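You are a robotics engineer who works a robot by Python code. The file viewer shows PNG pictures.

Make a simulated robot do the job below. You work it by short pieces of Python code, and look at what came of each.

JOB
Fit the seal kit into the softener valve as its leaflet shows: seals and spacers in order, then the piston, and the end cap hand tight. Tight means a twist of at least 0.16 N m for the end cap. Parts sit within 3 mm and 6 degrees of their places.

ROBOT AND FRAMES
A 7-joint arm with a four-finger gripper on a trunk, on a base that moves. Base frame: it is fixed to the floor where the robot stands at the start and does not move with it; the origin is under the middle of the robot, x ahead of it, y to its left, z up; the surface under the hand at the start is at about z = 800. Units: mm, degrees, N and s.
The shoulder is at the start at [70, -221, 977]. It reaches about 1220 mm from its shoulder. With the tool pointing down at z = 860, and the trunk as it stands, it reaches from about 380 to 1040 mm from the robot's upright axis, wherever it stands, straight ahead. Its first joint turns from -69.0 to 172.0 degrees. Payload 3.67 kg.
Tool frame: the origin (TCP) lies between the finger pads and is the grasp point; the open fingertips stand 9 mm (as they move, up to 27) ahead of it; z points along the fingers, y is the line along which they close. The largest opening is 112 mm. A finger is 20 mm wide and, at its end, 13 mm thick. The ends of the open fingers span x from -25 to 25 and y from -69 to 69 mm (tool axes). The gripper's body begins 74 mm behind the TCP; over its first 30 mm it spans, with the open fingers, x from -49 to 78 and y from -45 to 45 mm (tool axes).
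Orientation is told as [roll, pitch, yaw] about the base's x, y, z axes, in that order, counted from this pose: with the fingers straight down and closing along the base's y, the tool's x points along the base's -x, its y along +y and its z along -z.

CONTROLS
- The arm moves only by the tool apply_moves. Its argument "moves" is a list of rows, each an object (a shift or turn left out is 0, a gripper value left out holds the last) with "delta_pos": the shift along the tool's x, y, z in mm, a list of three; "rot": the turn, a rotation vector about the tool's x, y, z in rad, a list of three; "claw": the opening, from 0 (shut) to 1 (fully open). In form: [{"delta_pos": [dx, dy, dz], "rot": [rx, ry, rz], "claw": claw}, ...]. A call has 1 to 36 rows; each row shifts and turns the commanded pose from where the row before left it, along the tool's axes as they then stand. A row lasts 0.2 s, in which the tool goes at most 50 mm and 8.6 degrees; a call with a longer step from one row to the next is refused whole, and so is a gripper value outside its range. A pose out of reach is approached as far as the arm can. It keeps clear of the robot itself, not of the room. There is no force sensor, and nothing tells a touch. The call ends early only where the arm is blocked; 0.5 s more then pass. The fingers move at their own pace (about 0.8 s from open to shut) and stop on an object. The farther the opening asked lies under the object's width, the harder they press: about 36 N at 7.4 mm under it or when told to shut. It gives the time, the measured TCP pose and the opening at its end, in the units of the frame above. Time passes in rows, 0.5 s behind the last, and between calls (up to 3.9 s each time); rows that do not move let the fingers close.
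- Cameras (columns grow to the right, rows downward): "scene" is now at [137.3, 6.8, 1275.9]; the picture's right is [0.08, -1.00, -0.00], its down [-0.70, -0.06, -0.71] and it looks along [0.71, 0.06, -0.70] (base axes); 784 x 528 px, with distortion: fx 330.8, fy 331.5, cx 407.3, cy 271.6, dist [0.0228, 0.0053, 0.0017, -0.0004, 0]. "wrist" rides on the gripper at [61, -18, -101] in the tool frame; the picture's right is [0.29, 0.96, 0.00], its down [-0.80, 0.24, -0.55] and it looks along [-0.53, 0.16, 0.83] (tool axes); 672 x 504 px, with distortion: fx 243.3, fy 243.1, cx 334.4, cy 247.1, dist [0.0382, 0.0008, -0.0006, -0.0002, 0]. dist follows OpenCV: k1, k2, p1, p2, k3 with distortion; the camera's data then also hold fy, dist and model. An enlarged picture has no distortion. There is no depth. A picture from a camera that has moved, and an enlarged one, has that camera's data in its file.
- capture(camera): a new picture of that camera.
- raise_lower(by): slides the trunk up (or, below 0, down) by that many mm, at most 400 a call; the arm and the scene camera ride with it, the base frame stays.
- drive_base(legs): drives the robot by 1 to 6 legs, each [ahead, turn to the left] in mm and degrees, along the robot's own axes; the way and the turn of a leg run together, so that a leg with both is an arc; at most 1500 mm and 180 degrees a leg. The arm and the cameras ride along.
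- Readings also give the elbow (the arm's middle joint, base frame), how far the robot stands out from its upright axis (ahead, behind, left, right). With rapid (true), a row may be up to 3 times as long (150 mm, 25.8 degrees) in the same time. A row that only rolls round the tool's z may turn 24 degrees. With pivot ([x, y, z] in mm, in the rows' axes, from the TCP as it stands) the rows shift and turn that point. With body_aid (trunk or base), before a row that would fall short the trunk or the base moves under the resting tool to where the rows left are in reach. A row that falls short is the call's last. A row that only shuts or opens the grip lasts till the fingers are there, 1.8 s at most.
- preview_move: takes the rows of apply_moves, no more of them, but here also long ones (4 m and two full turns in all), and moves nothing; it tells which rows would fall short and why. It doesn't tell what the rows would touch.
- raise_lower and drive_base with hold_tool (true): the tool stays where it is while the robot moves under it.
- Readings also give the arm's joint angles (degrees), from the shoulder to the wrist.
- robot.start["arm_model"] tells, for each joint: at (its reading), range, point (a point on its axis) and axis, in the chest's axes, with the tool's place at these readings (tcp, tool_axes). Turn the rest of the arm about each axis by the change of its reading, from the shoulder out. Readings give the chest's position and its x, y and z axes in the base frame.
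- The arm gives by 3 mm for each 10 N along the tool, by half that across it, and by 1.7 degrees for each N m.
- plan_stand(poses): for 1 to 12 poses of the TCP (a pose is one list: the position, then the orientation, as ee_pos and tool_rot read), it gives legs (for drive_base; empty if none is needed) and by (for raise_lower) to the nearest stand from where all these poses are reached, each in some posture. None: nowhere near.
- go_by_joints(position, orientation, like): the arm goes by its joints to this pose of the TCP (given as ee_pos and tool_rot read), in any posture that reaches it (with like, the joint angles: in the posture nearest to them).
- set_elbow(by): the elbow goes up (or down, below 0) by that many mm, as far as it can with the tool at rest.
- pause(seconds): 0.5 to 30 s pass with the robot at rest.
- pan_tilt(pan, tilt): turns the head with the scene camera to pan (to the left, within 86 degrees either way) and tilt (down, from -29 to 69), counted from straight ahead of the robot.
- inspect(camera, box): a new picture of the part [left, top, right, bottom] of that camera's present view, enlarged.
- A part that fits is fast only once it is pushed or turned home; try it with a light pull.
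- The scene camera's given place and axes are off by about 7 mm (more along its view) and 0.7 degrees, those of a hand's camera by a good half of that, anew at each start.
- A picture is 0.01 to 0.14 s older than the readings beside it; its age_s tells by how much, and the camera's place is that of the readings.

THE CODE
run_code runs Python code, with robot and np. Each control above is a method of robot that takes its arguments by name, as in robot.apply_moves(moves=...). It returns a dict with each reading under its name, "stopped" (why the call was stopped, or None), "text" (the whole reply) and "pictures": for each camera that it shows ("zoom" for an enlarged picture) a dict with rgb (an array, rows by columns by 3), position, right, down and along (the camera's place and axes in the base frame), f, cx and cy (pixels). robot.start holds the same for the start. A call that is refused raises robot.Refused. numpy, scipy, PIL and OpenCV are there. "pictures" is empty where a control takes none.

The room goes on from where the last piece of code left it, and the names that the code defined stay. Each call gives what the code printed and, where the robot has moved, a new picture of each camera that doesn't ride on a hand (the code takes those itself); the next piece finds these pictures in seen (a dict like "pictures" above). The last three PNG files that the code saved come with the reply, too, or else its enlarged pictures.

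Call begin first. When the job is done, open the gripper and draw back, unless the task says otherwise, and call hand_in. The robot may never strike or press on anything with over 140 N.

Request:
begin()

```text
The code runs in /workdir/runs/start0.
time: 0.0
ee_pos: [586.5, -441.6, 1077.1]
tool_rot: [0.0, -0.1, 0.0]
width: 111.7
joint angles: [169.6, -1.1, -26.9, 108.2, 6.3, -63.1, -29.3]
elbow: [195.9, -226.2, 1485.1]
trunk travel left (down, up): [-425.0, 415.0]
robot x, y, heading: [-1.3, -0.1, -0.1]
stands out: [651.0, 280.0, 300.0, 521.0]
chest position: [0.1, -0.5, 976.3]
chest axes: [[1.0, 0.0, -0.0001], [0.0, 1.0, 0.0004], [0.0001, -0.0004, 1.0]]
head pan, tilt: [4.7, 44.5]
at 0 s; pictures: scene
```

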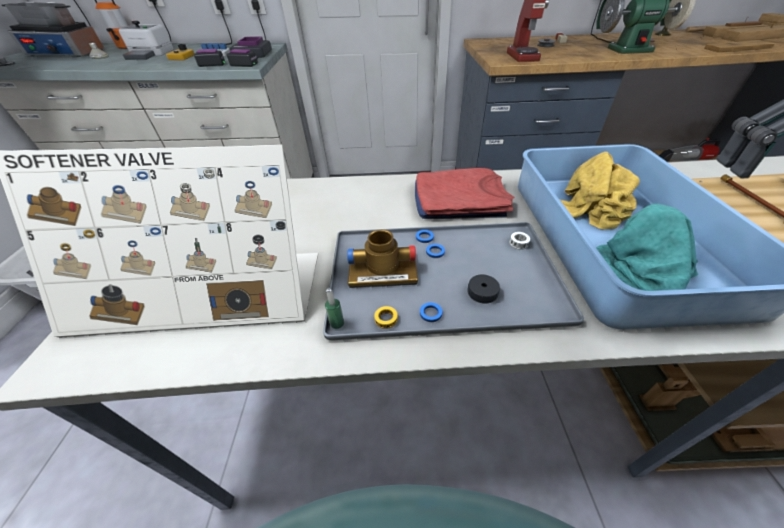

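```python
from PIL import Image
import cv2, json
print({k:v for k,v in robot.start.items() if k not in('pictures',)})
def save(p,name):
    Image.fromarray(p['rgb']).save(name)
r=robot.inspect(camera='scene',box=[0,140,160,260]); save(r['pictures']['zoom'],'a.png')
r=robot.inspect(camera='scene',box=[150,140,310,260]); save(r['pictures']['zoom'],'b.png')
r=robot.inspect(camera='scene',box=[20,210,320,345]); save(r['pictures']['zoom'],'c.png')
print(r['text'])
```

```text
{'stopped': None, 'text': 'time: 0.0\nee_pos: [586.5, -441.6, 1077.1]\ntool_rot: [0.0, -0.1, 0.0]\nwidth: 111.7\njoint angles: [169.6, -1.1, -26.9, 108.2, 6.3, -63.1, -29.3]\nelbow: [195.9, -226.2, 1485.1]\ntrunk travel left (down, up): [-425.0, 415.0]\nrobot x, y, heading: [-1.3, -0.1, -0.1]\nstands out: [651.0, 280.0, 300.0, 521.0]\nchest position: [0.1, -0.5, 976.3]\nchest axes: [[1.0, 0.0, -0.0001], [0.0, 1.0, 0.0004], [0.0001, -0.0004, 1.0]]\nhead pan, tilt: [4.7, 44.5]', 'time': 0.0, 'ee_pos': [586.5, -441.6, 1077.1], 'tool_rot': [0.0, -0.1, 0.0], 'width': 111.7, 'joint angles': [169.6, -1.1, -26.9, 108.2, 6.3, -63.1, -29.3], 'elbow': [195.9, -226.2, 1485.1], 'trunk travel left (down, up)': [-425.0, 415.0], 'robot x, y, heading': [-1.3, -0.1, -0.1], 'stands out': [651.0, 280.0, 300.0, 521.0], 'chest position': [0.1, -0.5, 976.3], 'chest axes': [[1.0, 0.0, -0.0001], [0.0, 1.0, 0.0004], [0.0001, -0.0004, 1.0]], 'head pan, tilt': [4.7, 44.5], 'arm_model': {'at': [169.6, -1.1, -26.92, 108.2, 6.35, -63.13, -29.26], 'range': [[-66.0, 170.0], [-23.0, 147.0], [-147.0, 147.0], [2.0, 144.0], [-164.0, 164.0], [-115.0, 115.0], [-172.0, 172.0]], 'point': [[69.9, -135.8, 0.1], [69.9, -221.1, 0.2], [98.0, -218.1, 153.6], [195.8, -227.5, 506.0], [331.7, -299.0, 469.0], [585.7, -441.4, 321.6], [585.7, -441.4, 266.6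]], 'axis': [[0.0, -1.0, 0.0004], [0.9836, -0.0001, -0.1805], [0.1804, 0.0195, 0.9834], [0.4422, 0.8914, -0.0988], [0.7783, -0.4362, -0.4517], [-0.4888, -0.8724, 0.0002], [0.0002, -0.0003, -1.0]], 'slides': [False, False, False, False, False, False, False], 'tcp': [585.7, -441.5, 100.1], 'tool_axes': [[-1.0, 0.0, -0.0002], [0.0, 1.0, -0.0003], [0.0002, -0.0003, -1.0]]}}
2.74 times; it has an f, cx and cy of its own
at 0 s; pictures: a.png, b.png, c.png
```

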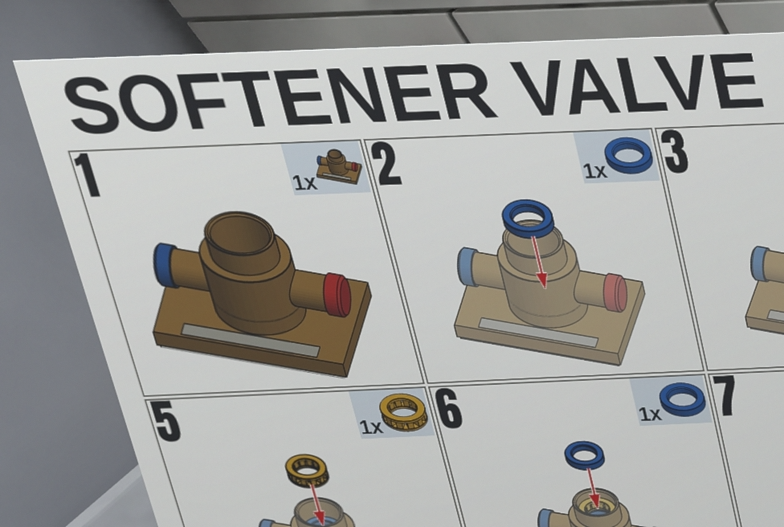

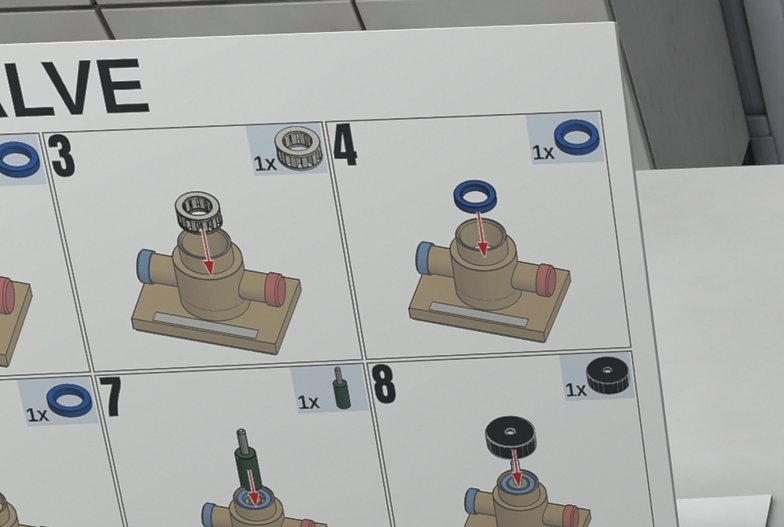

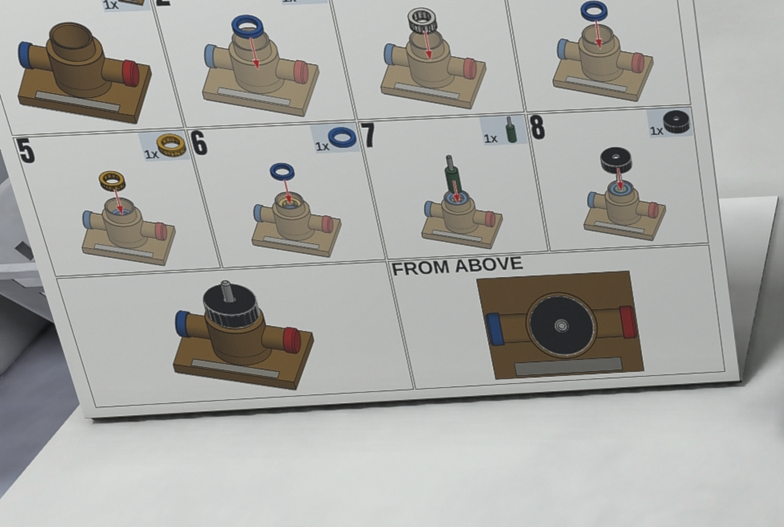

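```python
Z={}
r=robot.inspect(camera='scene',box=[320,215,455,305]); Z['a']=r['pictures']['zoom']; save(Z['a'],'a.png')
r=robot.inspect(camera='scene',box=[315,260,450,350]); Z['b']=r['pictures']['zoom']; save(Z['b'],'b.png')
r=robot.inspect(camera='scene',box=[430,220,565,310]); Z['c']=r['pictures']['zoom']; save(Z['c'],'c.png')
for k in Z: print({a:b for a,b in Z[k].items() if a!='rgb'})
print({a:b for a,b in robot.start['pictures']['scene'].items() if a!='rgb'})
```

```text
{'position': array([ 137.3,    6.8, 1275.9]), 'right': array([ 8.180e-02, -9.967e-01, -4.000e-04]), 'down': array([-0.6989, -0.0571, -0.7129]), 'along': array([ 0.7105,  0.0586, -0.7012]), 'f': 1923.7, 'cx': 506.7, 'cy': 330.7, 'age_s': 0.05}
{'position': array([ 137.3,    6.8, 1275.9]), 'right': array([ 8.180e-02, -9.967e-01, -4.000e-04]), 'down': array([-0.6989, -0.0571, -0.7129]), 'along': array([ 0.7105,  0.0586, -0.7012]), 'f': 1924.9, 'cx': 535.6, 'cy': 70.0, 'age_s': 0.05}
{'position': array([ 137.3,    6.8, 1275.9]), 'right': array([ 8.180e-02, -9.967e-01, -4.000e-04]), 'down': array([-0.6989, -0.0571, -0.7129]), 'along': array([ 0.7105,  0.0586, -0.7012]), 'f': 1930.8, 'cx': -132.3, 'cy': 302.2, 'age_s': 0.05}
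{'position': array([ 137.3,    6.8, 1275.9]), 'right': array([ 8.180e-02, -9.967e-01, -4.000e-04]), 'down': array([-0.6989, -0.0571, -0.7129]), 'along': array([ 0.7105,  0.0586, -0.7012]), 'f': 330.8, 'cx': 407.3, 'cy': 271.6, 'fy': 331.5, 'dist': array([ 0.0228,  0.0053,  0.0017, -0.0004,  0.    ]), 'model': 'radial', 'age_s': 0.05}
at 0 s; pictures: a.png, b.png, c.png
```

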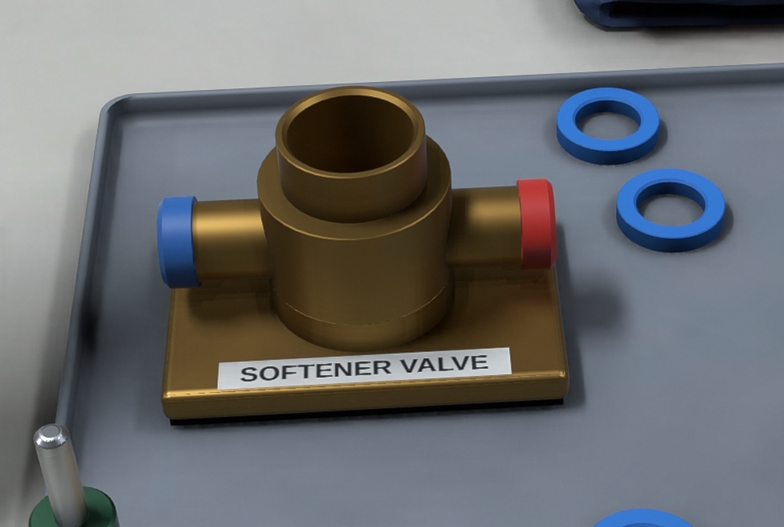

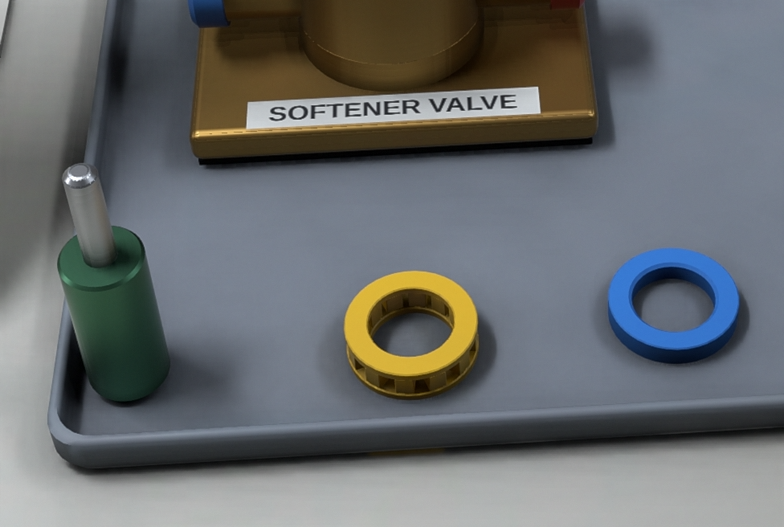

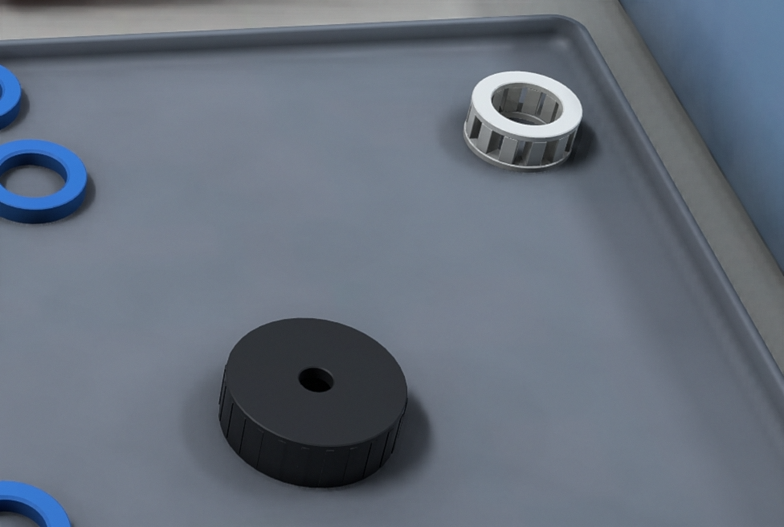

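```python
from scipy.spatial.transform import Rotation as Rot
def ray(p,u,v):
    if 'dist' in p:
        K=np.array([[p['f'],0,p['cx']],[0,p.get('fy',p['f']),p['cy']],[0,0,1]])
        x,y=cv2.undistortPoints(np.array([[[u,v]]],float),K,np.array(p['dist'],float))[0,0]
    else:
        x,y=(u-p['cx'])/p['f'],(v-p['cy'])/p['f']
    d=x*np.array(p['right'])+y*np.array(p['down'])+np.array(p['along'])
    return np.array(p['position'],float),d/np.linalg.norm(d)
def hit(p,u,v,z):
    o,d=ray(p,u,v); return o+d*(z-o[2])/d[2]
def proj(p,P):
    P=np.atleast_2d(P)-np.array(p['position'])
    c=np.stack([P@p['right'],P@p['down'],P@p['along']],1)
    x,y=c[:,0]/c[:,2],c[:,1]/c[:,2]
    if 'dist' in p:
        k1,k2,p1,p2,k3=p['dist']; r2=x*x+y*y; s=1+k1*r2+k2*r2**2+k3*r2**3
        x,y=x*s+2*p1*x*y+p2*(r2+2*x*x), y*s+p1*(r2+2*y*y)+2*p2*x*y
    return np.stack([p['f']*x+p['cx'],p.get('fy',p['f'])*y+p['cy']],1)
for n,k,u,v,z in [('valve','a',351,133,875),('valveL','a',276,136,875),('valveR','a',426,131,875),('s1','a',608,119,810),('s2','a',671,203,810),('s3','b',674,298,810),('s3L','b',609,300,810),('s3R','b',739,297,810),('yel','b',412,322,815),('pist','b',127,370,802),('white','c',526,103,820),('cap','c',316,381,822),('capL','c',224,380,822),('capR','c',408,385,822)]:
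    print(n,hit(Z[k],u,v,z).round(1))
r=robot.capture(camera='wrist'); save(r['pictures']['wrist'],'a.png'); print({a:b for a,b in r['pictures']['wrist'].items() if a!='rgb'})
r=robot.inspect(camera='scene',box=[660,80,784,200]); save(r['pictures']['zoom'],'b.png')
```

```text
valve [632.6  99.5 875. ]
valveL [629. 124. 875.]
valveR [635.6  74.8 875. ]
s1 [729.6  16.1 810. ]
s2 [681.6  -9.4 810. ]
s3 [513.  -5. 810.]
s3L [510.6  15.  810. ]
s3R [515.  -24.9 810. ]
yel [493.3  73.6 815. ]
pist [478.2 159.2 802. ]
white [ 725.9 -193.1  820. ]
cap [ 572.9 -102.   822. ]
capL [571.  -72.6 822. ]
capR [ 573.5 -131.3  822. ]
{'position': array([ 525.5, -460.7, 1178.3]), 'right': array([-2.882e-01,  9.576e-01,  1.000e-04]), 'down': array([0.797 , 0.2398, 0.5544]), 'along': array([ 0.5309,  0.1599, -0.8322]), 'f': 243.3, 'cx': 334.4, 'cy': 247.1, 'fy': 243.1, 'dist': array([ 0.0382,  0.0008, -0.0006, -0.0002,  0.    ]), 'model': 'radial', 'age_s': 0.044}
at 0 s; pictures: a.png, b.png
```

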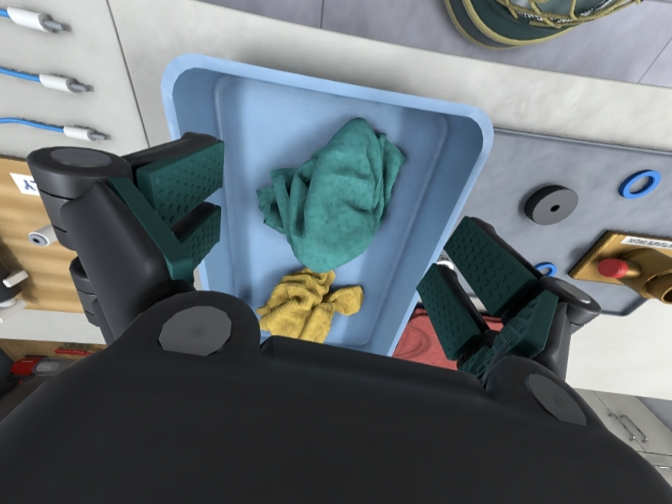

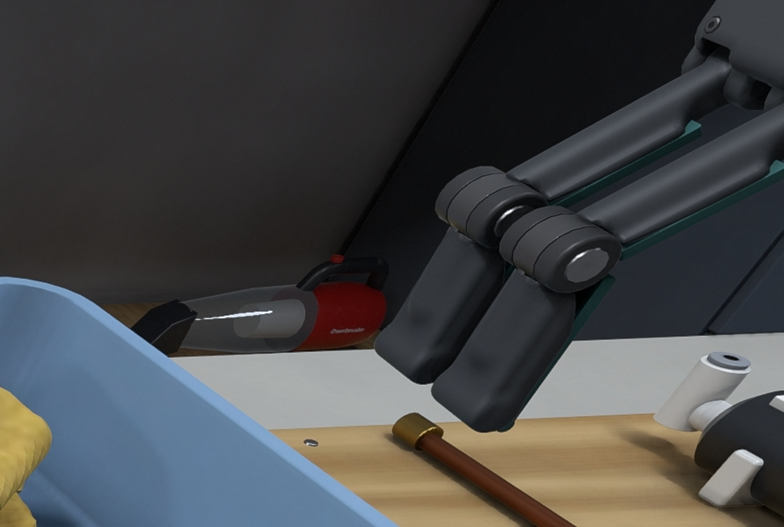

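```python
R0=np.diag([-1.,1,-1])
def Rof(rpy): return Rot.from_euler('xyz',rpy,degrees=True).as_matrix()@R0
def rpyof(R): return Rot.from_matrix(R@R0).as_euler('xyz',degrees=True)
S={'last':robot.start}
def upd(r):
    if 'ee_pos' in r: S['last']=r
    return r
def cur():
    r=S['last']; return np.array(r['ee_pos'],float),Rof(r['tool_rot'])
def st(r=None):
    r=r or S['last']
    print('t',r['time'],'pos',r['ee_pos'],'rot',r['tool_rot'],'w',r['width'],'stop',r['stopped'],'q',r['joint angles'])
def rows_to(p0,Ra,p1,Rb,step=30,astep=7,claw=None,n=None):
    rv=Rot.from_matrix(Ra.T@Rb).as_rotvec()
    if n is None: n=max(1,int(np.ceil(np.linalg.norm(p1-p0)/step)),int(np.ceil(np.degrees(np.linalg.norm(rv))/astep)))
    rows=[];R=Ra
    for i in range(n):
        row={'delta_pos':(R.T@((p1-p0)/n)).tolist(),'rot':(rv/n).tolist()}
        if claw is not None: row['claw']=claw
        rows.append(row); R=R@Rot.from_rotvec(rv/n).as_matrix()
    return rows
def run(rows,**k):
    for i in range(0,len(rows),36):
        r=upd(robot.apply_moves(moves=rows[i:i+36],**k))
        if r['stopped']: print('STOPPED',r['stopped']); break
    return r
def goto(p,rpy=None,step=30,astep=7,claw=None,show=True):
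    p0,Ra=cur(); Rb=Ra if rpy is None else Rof(rpy)
    r=run(rows_to(p0,Ra,np.array(p,float),Rb,step,astep,claw))
    if show: st(r)
    return r
def wrist(name=None):
    p=robot.capture(camera='wrist')['pictures']['wrist']
    p['tcp']=cur()
    if name: save(p,name)
    return p
sc=robot.start['pictures']['scene']
for n,u,v,z in [('leafBR',304,320,800),('leafBL',57,336,800),('leafback',318,254,800),('trayFL',323,337,808),('trayFR',584,323,808),('trayBL',338,232,808),('trayBR',530,223,808),('tableF',400,374,800)]:
    print(n,hit(sc,u,v,z).round(1))
p0,Ra=cur()
print(robot.preview_move(moves=rows_to(p0,Ra,np.array([590,-20,1050.]),Rof([0,0,0])))['text'])
r=goto([590,-20,1050],[0,0,0])
print(r['text'])
W=[wrist('a.png')]
```

```text
leafBR [482.4 220.  800. ]
leafBL [420.7 617.5 800. ]
leafback [658.  243.7 800. ]
trayFL [444.6 174.  808. ]
trayFR [ 510.5 -269.5  808. ]
trayBL [727.4 214.9 808. ]
trayBR [ 798.1 -229.7  808. ]
tableF [392.5  39.3 800. ]
would fall short: row 5, 6, 7, 8, 9, 10, 11, 12, 13, 14, 15 (row 5: the arm would meet the robot's body; short by 7.0 mm and 0.0 degrees; another posture of the arm reaches the last pose; with body_aid the robot looks for a place from which the rows are in reach)
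t 1.5 pos [590.4, -307.3, 1067.9] rot [-0.1, -0.1, 0.0] w 111.7 stop None q [169.6, -15.3, -22.4, 113.3, 20.0, -64.0, -29.4]
time: 1.5
ee_pos: [590.4, -307.3, 1067.9]
tool_rot: [-0.1, -0.1, 0.0]
width: 111.7
joint angles: [169.6, -15.3, -22.4, 113.3, 20.0, -64.0, -29.4]
elbow: [194.7, -95.3, 1468.8]
out of reach, approached as far as the arm can: row 5 (row 5: the arm would meet the robot's body; short by 7.0 mm and 0.0 degrees)
joints allow a turn about the tool's z of: [0.0, -140.0]
trunk travel left (down, up): [-425.0, 415.0]
robot x, y, heading: [-1.3, -0.1, -0.1]
stands out: [655.0, 280.0, 300.0, 385.0]
chest position: [0.2, -0.6, 976.4]
chest axes: [[1.0, -0.0001, -0.0003], [0.0001, 1.0, 0.0004], [0.0003, -0.0004, 1.0]]
head pan, tilt: [4.7, 44.5]
at 2 s; pictures: scene, a.png
```

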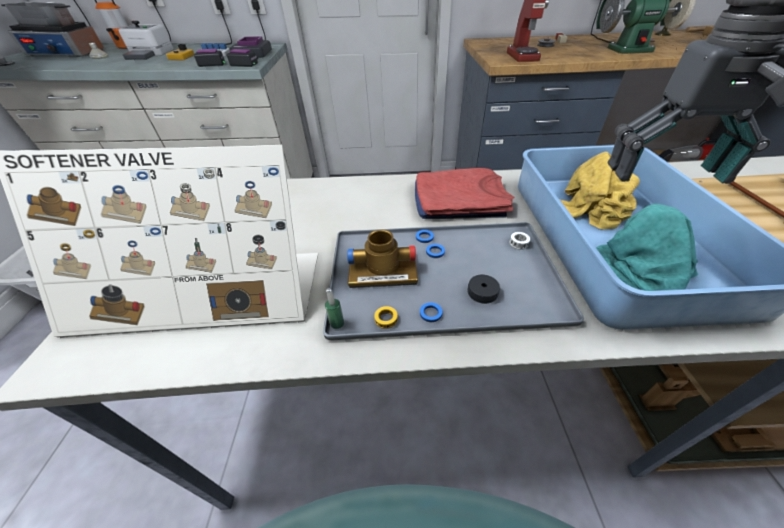

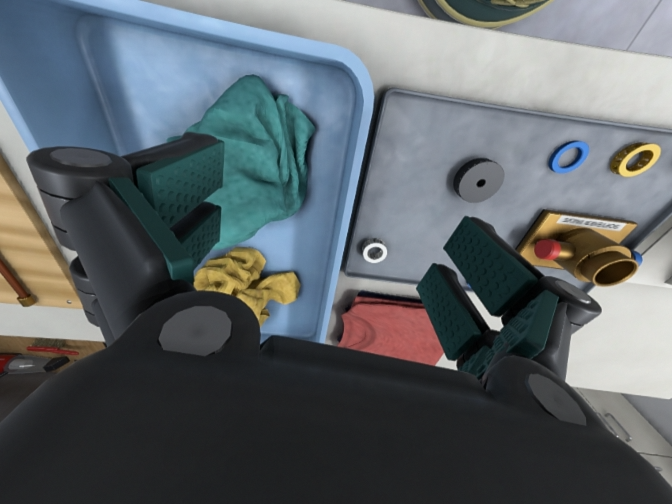

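```python
AM=robot.start['arm_model']
def fk(q,chest=None,all_=False):
    chest=np.array(S['last']['chest position']) if chest is None else np.array(chest)
    C=np.array(S['last']['chest axes']).T
    T=np.eye(4); pts=[]
    for i in range(7):
        a=np.array(AM['axis'][i]); a/=np.linalg.norm(a); p=np.array(AM['point'][i])
        pts.append(chest+C@(T[:3,:3]@p+T[:3,3]))
        R=Rot.from_rotvec(a*np.radians(q[i]-AM['at'][i])).as_matrix()
        M=np.eye(4); M[:3,:3]=R; M[:3,3]=p-R@p; T=T@M
    P=chest+C@(T[:3,:3]@np.array(AM['tcp'])+T[:3,3]); R=C@T[:3,:3]@np.array(AM['tool_axes']).T
    return (P,R,pts) if all_ else (P,R)
from scipy.optimize import least_squares
rng_=np.array(AM['range'])
def ik(P,R,q0,fix=None,chest=None):
    def f(q):
        p,r=fk(q,chest); e=np.r_[p-P,300*Rot.from_matrix(r.T@R).as_rotvec(),0.01*(q-q0)]
        if fix: e=np.r_[e,10*(q[fix[0]]-fix[1])]
        return e
    s=least_squares(f,np.clip(q0,rng_[:,0]+.1,rng_[:,1]-.1),bounds=(rng_[:,0],rng_[:,1]))
    return s.x,np.linalg.norm(s.fun[:6])
q=np.array(S['last']['joint angles']); print(fk(q)[0],rpyof(fk(q)[1]))
for P in ([633,100,900],[480,160,850],[726,-193,830],[590,-20,1050]):
    print(P)
    q0=q.copy()
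    for q2 in (0,15,30,45,60,75):
        qq,e=ik(np.array(P,float),Rof([0,0,0]),q0,(1,q2)); q0=qq
        print('  ',qq.round(0),round(e,1),fk(qq,all_=True)[2][3].round(0))
print(robot.plan_stand(poses=[[633,100,900,0,0,0],[480,160,850,0,0,0],[726,-193,830,0,0,0],[590,-20,1050,0,0,0]])['text'])
```

```text
[ 589.60147342 -307.00242095 1066.48924134] [-0.08384411  0.01088475 -0.00753779]
[633, 100, 900]
   [147.  -0.  39. 105. -26. -51.  52.] 0.0 [ 376. -199. 1398.]
   [129.  15.  62. 105. -55. -68.  74.] 0.0 [ 478. -325. 1285.]
   [104.  27.  90. 110. -76. -87.  84.] 42.7 [ 535. -425. 1096.]
   [104.  37.  90. 118. -77. -79.  81.] 114.3 [ 494. -506. 1084.]
   [104.  48.  90. 126. -78. -72.  78.] 186.1 [ 436. -582. 1065.]
   [103.  59.  90. 133. -80. -66.  75.] 258.4 [ 362. -649. 1043.]
[480, 160, 850]
   [144.  -0.  54. 119. -41. -46.  79.] 0.0 [ 390. -192. 1387.]
   [103.  15.  90. 120. -77. -86. 105.] 4.5 [ 569. -318. 1092.]
   [103.  25.  90. 126. -78. -79. 101.] 74.3 [ 544. -410. 1083.]
   [102.  36.  90. 132. -79. -73.  96.] 143.9 [ 502. -499. 1067.]
   [101.  48.  90. 139. -81. -67.  92.] 213.2 [ 439. -583. 1047.]
   [100.  60.  90. 144. -81. -62.  84.] 279.0 [ 359. -653. 1025.]
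[726, -193, 830]
   [147.  -0.   3. 106.  -3. -41.   5.] 0.0 [ 386. -220. 1391.]
   [144.  15.  16. 106. -31. -46.  28.] 0.0 [ 394. -346. 1365.]
   [137.  30.  33. 106. -54. -58.  45.] 0.0 [ 408. -464. 1290.]
   [115.  45.  66. 106. -75. -80.  56.] 0.0 [ 431. -566. 1128.]
   [ 97.  56.  90. 113. -85. -87.  57.] 58.3 [ 390. -632. 1013.]
   [ 96.  66.  90. 120. -86. -79.  54.] 129.9 [ 312. -682. 1003.]
[590, -20, 1050]
   [169.  -0.  24. 110.  -5. -60.  26.] 0.0 [ 199. -207. 1481.]
   [160.  15.  39. 110. -26. -65.  46.] 0.0 [ 269. -334. 1445.]
   [139.  30.  66. 111. -49. -81.  68.] 0.0 [ 385. -453. 1321.]
   [120.  41.  90. 116. -61. -91.  77.] 54.0 [ 430. -537. 1183.]
   [120.  52.  90. 123. -62. -85.  74.] 125.2 [ 374. -607. 1152.]
   [120.  63.  90. 130. -64. -79.  70.] 196.6 [ 305. -667. 1111.]
legs: []
by: 0.0
at 2 s; pictures: scene
```

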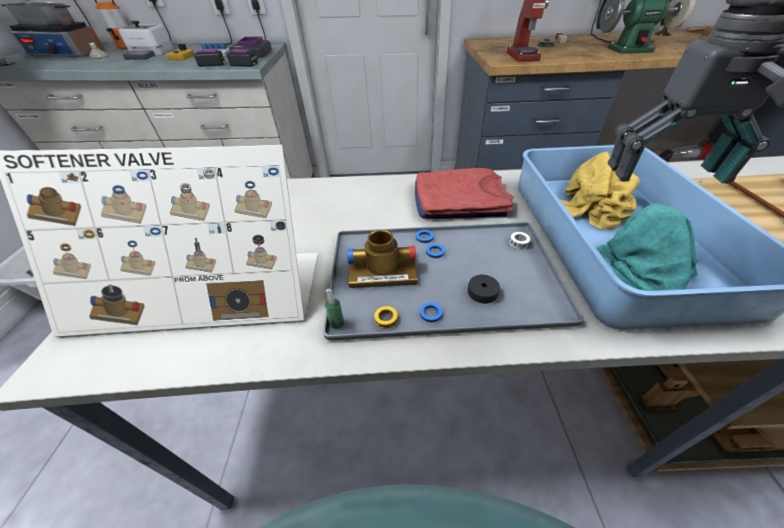

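```python
qq,e=ik(np.array([590,-200,1060.]),Rof([0,0,0]),np.array([160,15,20,110,-26,-65,26.]),(1,18)); print(qq,e)
r=upd(robot.go_by_joints(position=[590,-200,1060],orientation=[0,0,0],like=qq.tolist())); print(r['text'])
def prev(*poses):
    p0,Ra=cur(); rows=[]
    for p,rpy in poses:
        rows+=rows_to(p0,Ra,np.array(p,float),Rof(rpy),step=120,astep=30); p0,Ra=np.array(p,float),Rof(rpy)
    t=robot.preview_move(moves=rows)['text']; print(len(rows),t); return t
prev(([590,-20,1000],[0,0,0]),([633,100,950],[0,0,0]),([480,160,950],[0,0,0]),([480,160,850],[0,0,0]))
```

```text
[170.          18.19132269  17.33523801 113.50878344 -22.59871519
 -64.77418086  25.32545274] 8.873729159105554
time: 4.8
ee_pos: [589.6, -201.3, 1059.9]
tool_rot: [-0.2, 0.0, 0.1]
width: 111.7
joint angles: [169.7, 22.8, 20.7, 114.6, -27.7, -66.0, 30.1]
elbow: [190.4, -408.6, 1447.2]
trunk travel left (down, up): [-425.0, 415.0]
robot x, y, heading: [-1.3, -0.1, -0.1]
stands out: [653.0, 280.0, 300.0, 499.0]
chest position: [-0.1, -0.5, 975.8]
chest axes: [[1.0, 0.0, 0.0001], [0.0, 1.0, 0.0003], [-0.0001, -0.0003, 1.0]]
head pan, tilt: [4.7, 44.5]
7 every row is in reach
at 5 s; pictures: scene
```

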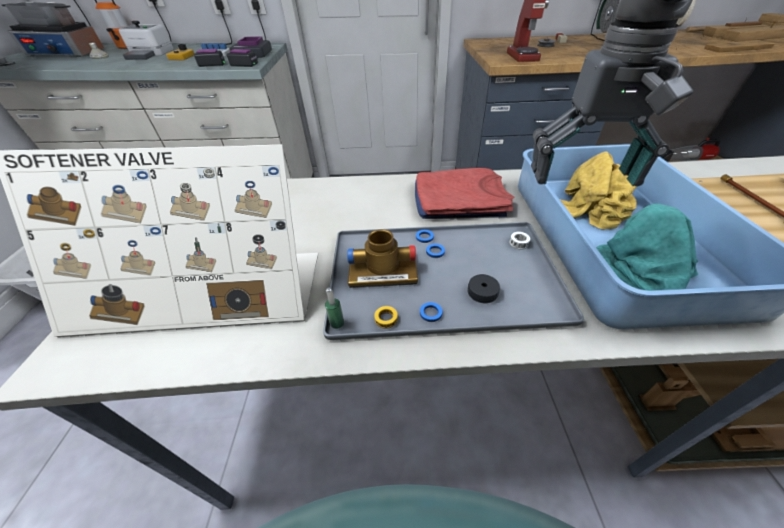

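```python
W=[]
goto([640,-120,960],[0,0,0]); W.append(wrist('a.png'))
goto([640,20,950],[0,0,0]); W.append(wrist('b.png'))
goto([560,60,940],[0,0,0]); W.append(wrist('c.png'))
for w in W: print(w['position'],w['along'],w['tcp'][0])
```

```text
t 6.2 pos [639.0, -116.3, 962.1] rot [0.1, 0.3, 0.1] w 111.7 stop None q [157.7, 14.5, 24.4, 112.8, -26.5, -54.9, 34.5]
t 7.6 pos [642.5, 16.6, 946.9] rot [-0.2, -0.3, -0.4] w 111.7 stop None q [153.6, 4.1, 32.3, 107.9, -21.8, -53.1, 42.0]
t 8.8 pos [561.6, 60.4, 942.2] rot [0.4, -0.3, 0.0] w 111.7 stop None q [158.5, 1.7, 36.9, 115.8, -18.6, -48.7, 46.9]
[ 579.1 -134.3 1063.1] [ 0.5266  0.1628 -0.8344] [ 639.  -116.3  962.1]
[5.8180e+02 6.0000e-01 1.0489e+03] [ 0.5345  0.153  -0.8311] [642.5  16.6 946.9]
[ 500.6   40.5 1042.1] [ 0.5354  0.1663 -0.8281] [561.6  60.4 942.2]
at 9 s; pictures: scene, a.png, b.png, c.png
```

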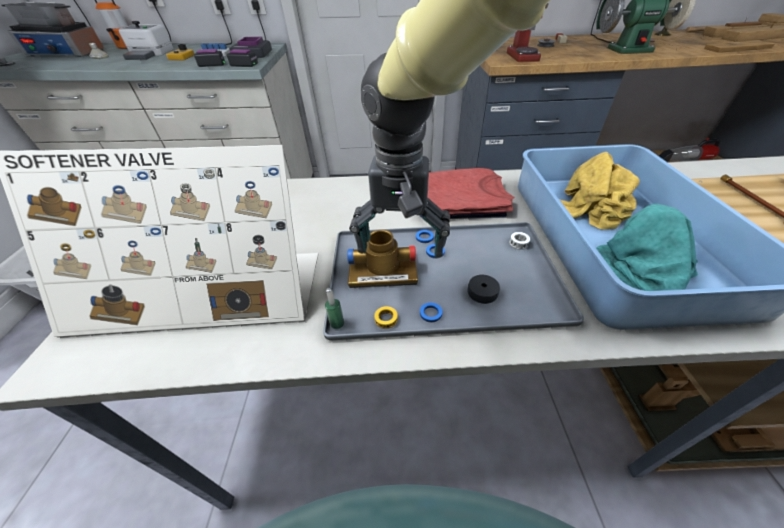

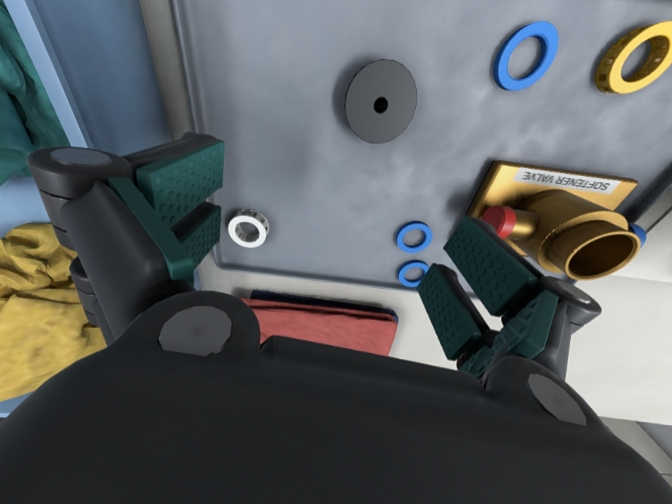

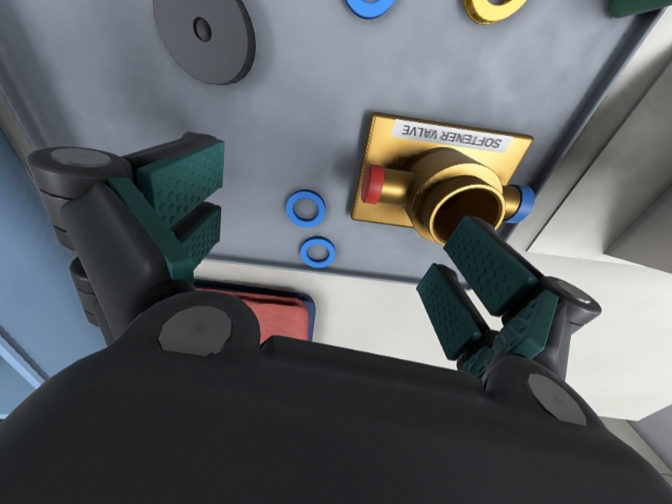

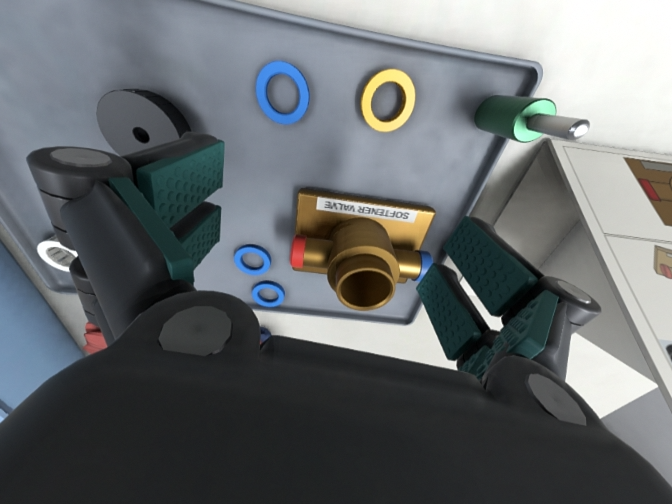

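```python
for i in range(3):
    r=upd(robot.pause(seconds=1.0)); st(r)
r=robot.capture(camera='wrist'); print(r['text']); print(r['pictures']['wrist']['position'])
r=run([{'delta_pos':[0,0,0]}]); st(r)
r=run([{'delta_pos':[0,-10,0]}]); st(r)
r=upd(robot.pause(seconds=1.0)); st(r)
r=run([{'delta_pos':[0,10,0]}]); st(r)
r=upd(robot.pause(seconds=1.0)); st(r)
r=run([{'delta_pos':[0,1,0]}]); st(r)
r=run([{'delta_pos':[0,1,0]}]); st(r)
r=run([{'delta_pos':[0,-1,0]}]); st(r)
r=run([{'delta_pos':[0,-1,0]}]); st(r)
print(r['text'])
```

```text
t 9.8 pos [561.8, 60.5, 942.2] rot [0.5, -0.2, 0.0] w 111.7 stop None q [158.4, 1.8, 36.9, 115.7, -18.6, -48.8, 46.8]
t 10.8 pos [561.8, 60.5, 942.2] rot [0.5, -0.2, 0.0] w 111.7 stop None q [158.4, 1.8, 36.9, 115.7, -18.6, -48.8, 46.8]
t 11.8 pos [561.8, 60.5, 942.2] rot [0.5, -0.2, 0.0] w 111.7 stop None q [158.4, 1.8, 36.9, 115.7, -18.6, -48.8, 46.8]
taken
[ 499.1   41.4 1043.6]
t 12.0 pos [561.8, 60.5, 942.2] rot [0.5, -0.2, 0.0] w 111.7 stop None q [158.4, 1.8, 36.9, 115.7, -18.6, -48.8, 46.8]
t 12.6 pos [559.5, 49.3, 941.7] rot [0.5, -0.2, 0.0] w 111.7 stop None q [158.8, 2.6, 36.3, 116.6, -18.9, -48.5, 46.3]
t 13.6 pos [559.7, 49.8, 941.7] rot [0.5, -0.2, 0.0] w 111.7 stop None q [158.8, 2.5, 36.3, 116.6, -18.9, -48.5, 46.3]
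t 14.2 pos [561.1, 60.8, 941.9] rot [0.4, -0.2, 0.0] w 111.7 stop None q [158.6, 1.6, 36.9, 115.8, -18.4, -48.8, 46.7]
t 15.2 pos [561.1, 61.1, 941.6] rot [0.5, -0.2, 0.0] w 111.7 stop None q [158.5, 1.7, 36.9, 115.8, -18.4, -48.7, 46.7]
t 15.7 pos [559.2, 61.3, 942.5] rot [0.4, -0.2, 0.0] w 111.7 stop None q [158.3, 2.0, 37.3, 115.9, -19.0, -48.8, 47.4]
t 16.2 pos [558.8, 62.7, 942.0] rot [0.4, -0.2, 0.0] w 111.7 stop None q [158.3, 1.9, 37.3, 115.8, -18.9, -48.8, 47.4]
t 16.7 pos [560.5, 60.9, 942.0] rot [0.5, -0.2, 0.0] w 111.7 stop None q [158.3, 2.0, 37.2, 115.9, -19.0, -48.8, 47.3]
t 16.9 pos [560.5, 61.1, 942.1] rot [0.5, -0.2, 0.0] w 111.7 stop None q [158.3, 2.0, 37.2, 115.9, -19.0, -48.8, 47.3]
time: 16.9
ee_pos: [560.5, 61.1, 942.1]
tool_rot: [0.5, -0.2, 0.0]
width: 111.7
joint angles: [158.3, 2.0, 37.2, 115.9, -19.0, -48.8, 47.3]
elbow: [288.1, -217.4, 1449.9]
joints allow a turn about the tool's z of: [70.0, -260.0]
trunk travel left (down, up): [-425.0, 415.0]
robot x, y, heading: [-1.3, -0.1, -0.1]
stands out: [628.0, 280.0, 300.0, 307.0]
chest position: [0.1, -0.3, 976.7]
chest axes: [[1.0, 0.0, -0.0001], [0.0, 1.0, 0.0001], [0.0001, -0.0001, 1.0]]
head pan, tilt: [4.7, 44.5]
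at 17 s; pictures: scene
```

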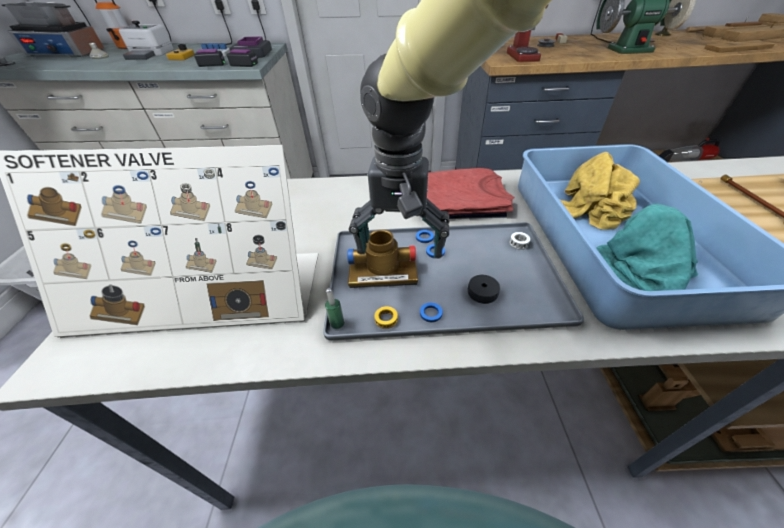

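```python
C={'p':np.array([560.3,60.8,942.0]),'R':Rof([0.45,-0.2,0])}   # my estimate of the commanded pose
def go(p,rpy=None,step=25,astep=6,claw=None,show=True,settle=0):
    p=np.array(p,float); Rb=C['R'] if rpy is None else Rof(rpy)
    rows=rows_to(C['p'],C['R'],p,Rb,step,astep,claw)+[{'delta_pos':[0,0,0]}]*settle
    r=run(rows); C['p']=p; C['R']=Rb
    if 'out of reach' in r['text'] or r['stopped']: print('!!!',r['text'])
    if show: st(r)
    return r
def zoom(cam,box,name=None):
    p=robot.inspect(camera=cam,box=[int(b) for b in box])['pictures']['zoom']; p['tcp']=cur(); p['cmd']=(C['p'].copy(),C['R'].copy())
    if name: save(p,name)
    return p
def zoomat(P,rad,name=None,cam='wrist',base=None):
    w=base or robot.capture(camera=cam)['pictures'][cam]
    H,Wd=w['rgb'].shape[:2]
    pts=np.array([np.array(P)+rad*np.array([np.cos(a),np.sin(a),0]) for a in np.linspace(0,6.28,24)])
    uv=proj(w,pts); c=(uv.min(0)+uv.max(0))/2; s=(uv.max(0)-uv.min(0))/2
    hw=max(s[0],s[1]*Wd/H,Wd/12); hh=hw*H/Wd
    c=np.clip(c,[hw,hh],[Wd-hw,H-hh])
    return zoom(cam,[c[0]-hw,c[1]-hh,c[0]+hw,c[1]+hh],name)
go([690,112,935],[0,0,0],settle=3)
W.append(wrist('a.png'))
V1=zoomat([633,100,875],40,'b.png'); print({a:b for a,b in V1.items() if a!='rgb'})
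```

```text
t 18.8 pos [687.0, 112.5, 933.7] rot [-0.2, 0.3, 0.2] w 111.7 stop None q [146.9, -3.7, 35.7, 95.7, -19.3, -56.5, 43.4]
{'position': array([ 627.5,   93.5, 1036.3]), 'right': array([-0.2906,  0.9569, -0.0019]), 'down': array([0.7985, 0.2435, 0.5505]), 'along': array([ 0.5272,  0.1585, -0.8348]), 'f': 704.6, 'cx': 313.0, 'cy': 699.0, 'age_s': 0.031, 'tcp': (array([687. , 112.5, 933.7]), array([[-0.9999802 , -0.00350891, -0.00522372],
       [-0.0034906 ,  0.99998775, -0.00350891],
       [ 0.00523596, -0.0034906 , -0.9999802 ]])), 'cmd': (array([690., 112., 935.]), array([[-1.,  0.,  0.],
       [ 0.,  1.,  0.],
       [ 0.,  0., -1.]]))}
at 19 s; pictures: scene, a.png, b.png
```

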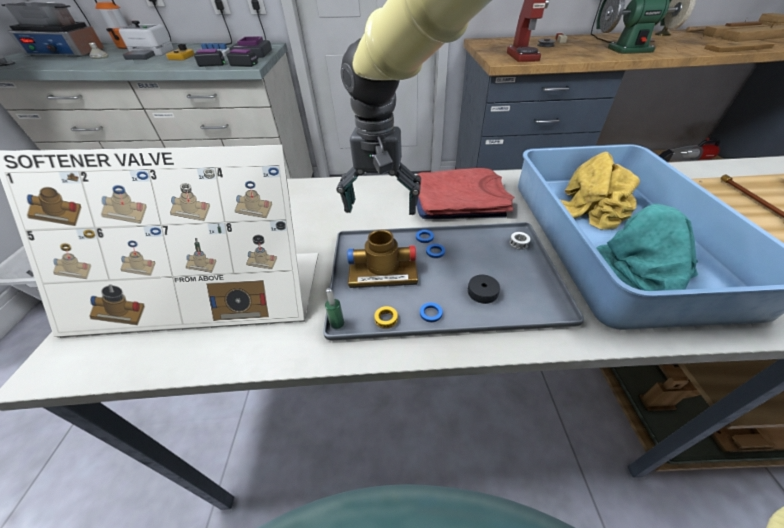

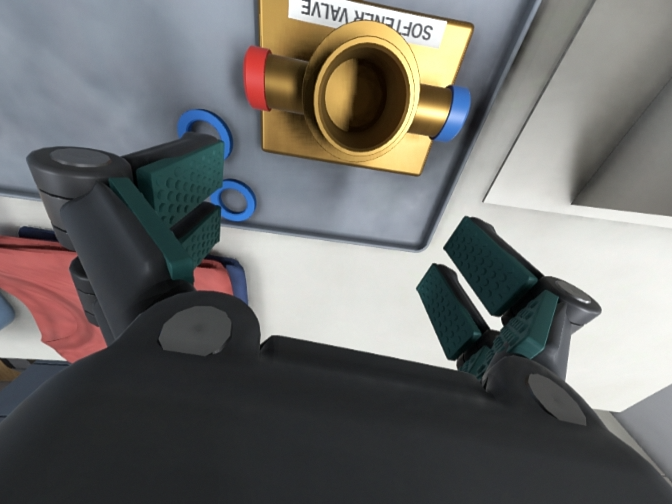

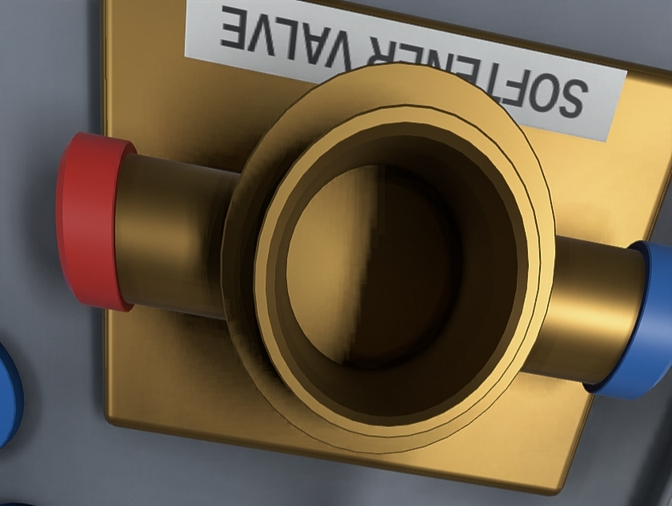

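```python
def rect(p,c,half,res=0.125):
    n=int(2*half/res)
    g=(np.arange(n)-(n-1)/2)*res
    # picture: up = +x, left = +y (as seen from the robot)
    X=c[0]-g[:,None]+0*g[None,:]; Y=c[1]-g[None,:]+0*g[:,None]
    uv=proj(p,np.stack([X.ravel(),Y.ravel(),np.full(n*n,c[2])],1)).astype(np.float32).reshape(n,n,2)
    return cv2.remap(p['rgb'],uv[...,0],uv[...,1],cv2.INTER_LINEAR)
OBJ={'valve':[633,102,875],'s1':[729.6,16,810],'s2':[681.6,-9.4,810],'s3':[513,-5,810],'yel':[493,73.6,815],'white':[726,-193,820],'cap':[573,-102,822],'pist':[478,159,860]}
VIEWS=[]
def view(names):
    w=wrist(); v={'full':w,'cmd':(C['p'].copy(),C['R'].copy()),'tcp':cur(),'z':{}}
    for n in names:
        uv=proj(w,OBJ[n])[0]
        if 20<uv[0]<652 and 20<uv[1]<330: v['z'][n]=zoomat(OBJ[n],38 if n in('valve','cap') else 30,base=w)
    VIEWS.append(v); return v
names=list(OBJ)
view(names)
plan=[([650,70,925],[0,0,0]),([580,50,930],[0,0,0]),([640,40,930],[0,0,45]),([640,70,930],[0,0,90]),([660,60,930],[0,0,-45]),([700,-20,900],[0,0,0]),([690,-130,900],[0,0,0]),([560,-40,900],[0,0,0])]
prev(*plan)
```

```text
16 every row is in reach
at 19 s; pictures: scene, 046_zoom.png, 047_zoom.png, 048_zoom.png
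```

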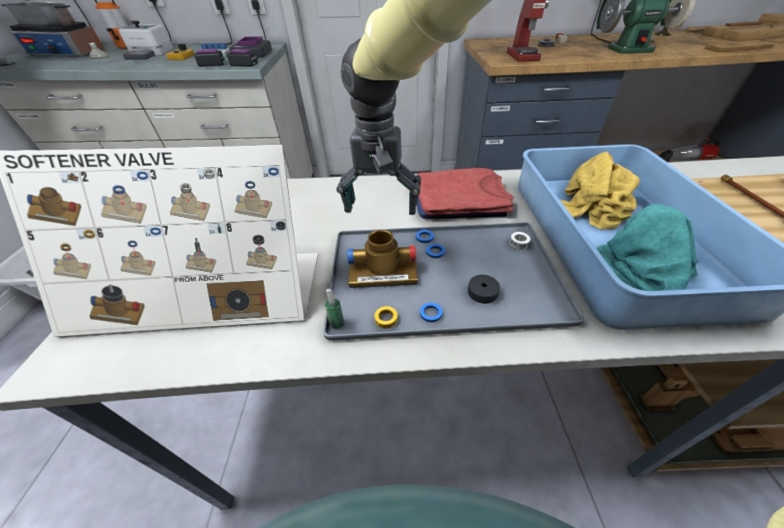

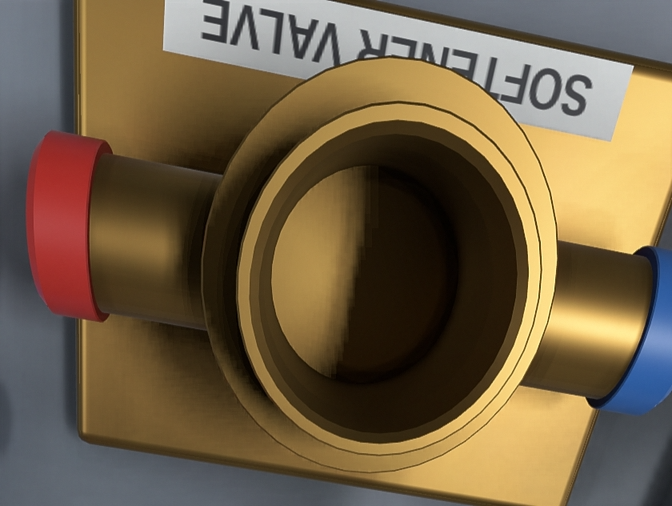

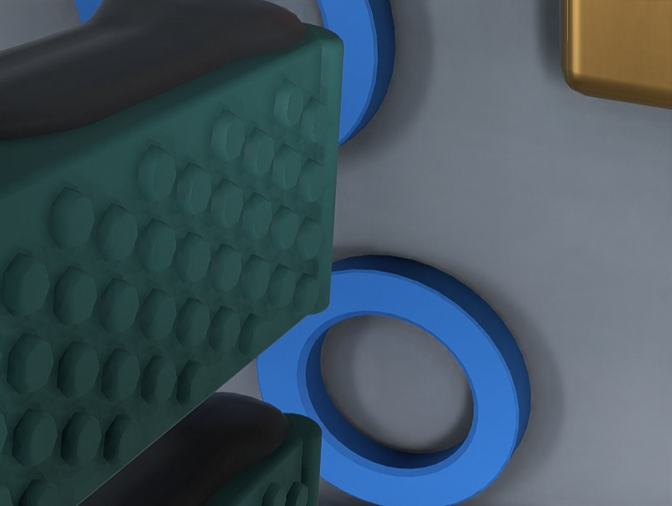

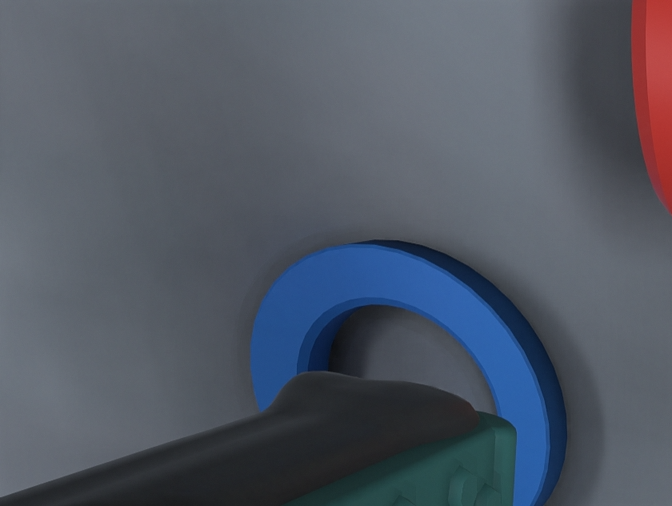

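```python
plan=[([650,70,930],[0,0,0]),([580,50,935],[0,0,0]),([640,40,935],[0,0,45]),([640,70,935],[0,0,90]),([660,60,935],[0,0,-45]),([700,-20,920],[0,0,0]),([690,-130,915],[0,0,0]),([560,-40,915],[0,0,0])]
for p,o in plan:
    go(p,o,settle=3); view(names)
def mosaic(ims,cols,name,size=None):
    h=max(i.shape[0] for i in ims); w=max(i.shape[1] for i in ims)
    rows=(len(ims)+cols-1)//cols; M=np.zeros((rows*h,cols*w,3),np.uint8)
    for k,i in enumerate(ims): M[k//cols*h:k//cols*h+i.shape[0],k%cols*w:k%cols*w+i.shape[1]]=i
    if size: M=cv2.resize(M,None,fx=size,fy=size,interpolation=cv2.INTER_AREA)
    Image.fromarray(M).save(name)
mosaic([v['full']['rgb'] for v in VIEWS],3,'a.png',0.7)
mosaic([rect(v['z']['valve'],OBJ['valve'],45,0.25) for v in VIEWS if 'valve' in v['z']],3,'b.png')
```

```text
t 20.1 pos [647.0, 70.8, 928.9] rot [-0.1, 0.2, 0.2] w 111.7 stop None q [150.9, -0.5, 34.5, 104.5, -19.8, -52.6, 43.4]
t 21.4 pos [578.3, 51.0, 934.8] rot [-0.1, 0.2, 0.2] w 111.7 stop None q [156.9, 1.9, 35.5, 114.3, -19.4, -49.4, 45.5]
t 23.9 pos [639.1, 41.2, 935.1] rot [-0.1, 0.2, 45.1] w 111.7 stop None q [146.3, 10.0, 42.3, 107.3, -34.9, -57.4, 9.5]
t 26.2 pos [638.6, 69.2, 935.2] rot [0.0, 0.1, 90.4] w 111.7 stop None q [139.1, 13.3, 52.1, 105.5, -44.5, -63.4, -26.4]
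t 31.7 pos [658.4, 60.0, 935.9] rot [0.0, 0.0, -44.7] w 111.7 stop None q [155.3, -7.8, 25.9, 103.4, -5.2, -51.3, 74.6]
t 34.0 pos [699.5, -22.0, 919.9] rot [-0.1, 0.3, 0.3] w 111.7 stop None q [148.2, 5.8, 28.9, 102.8, -24.2, -53.6, 37.5]
t 35.8 pos [688.1, -131.1, 913.7] rot [-0.1, 0.3, 0.2] w 111.7 stop None q [151.0, 14.0, 22.8, 108.4, -29.1, -52.4, 33.2]
t 37.8 pos [560.8, -38.6, 916.4] rot [-0.2, 0.3, 0.2] w 111.7 stop None q [159.2, 8.2, 29.5, 122.2, -24.1, -45.8, 43.0]
at 38 s; pictures: scene, a.png, b.png
```

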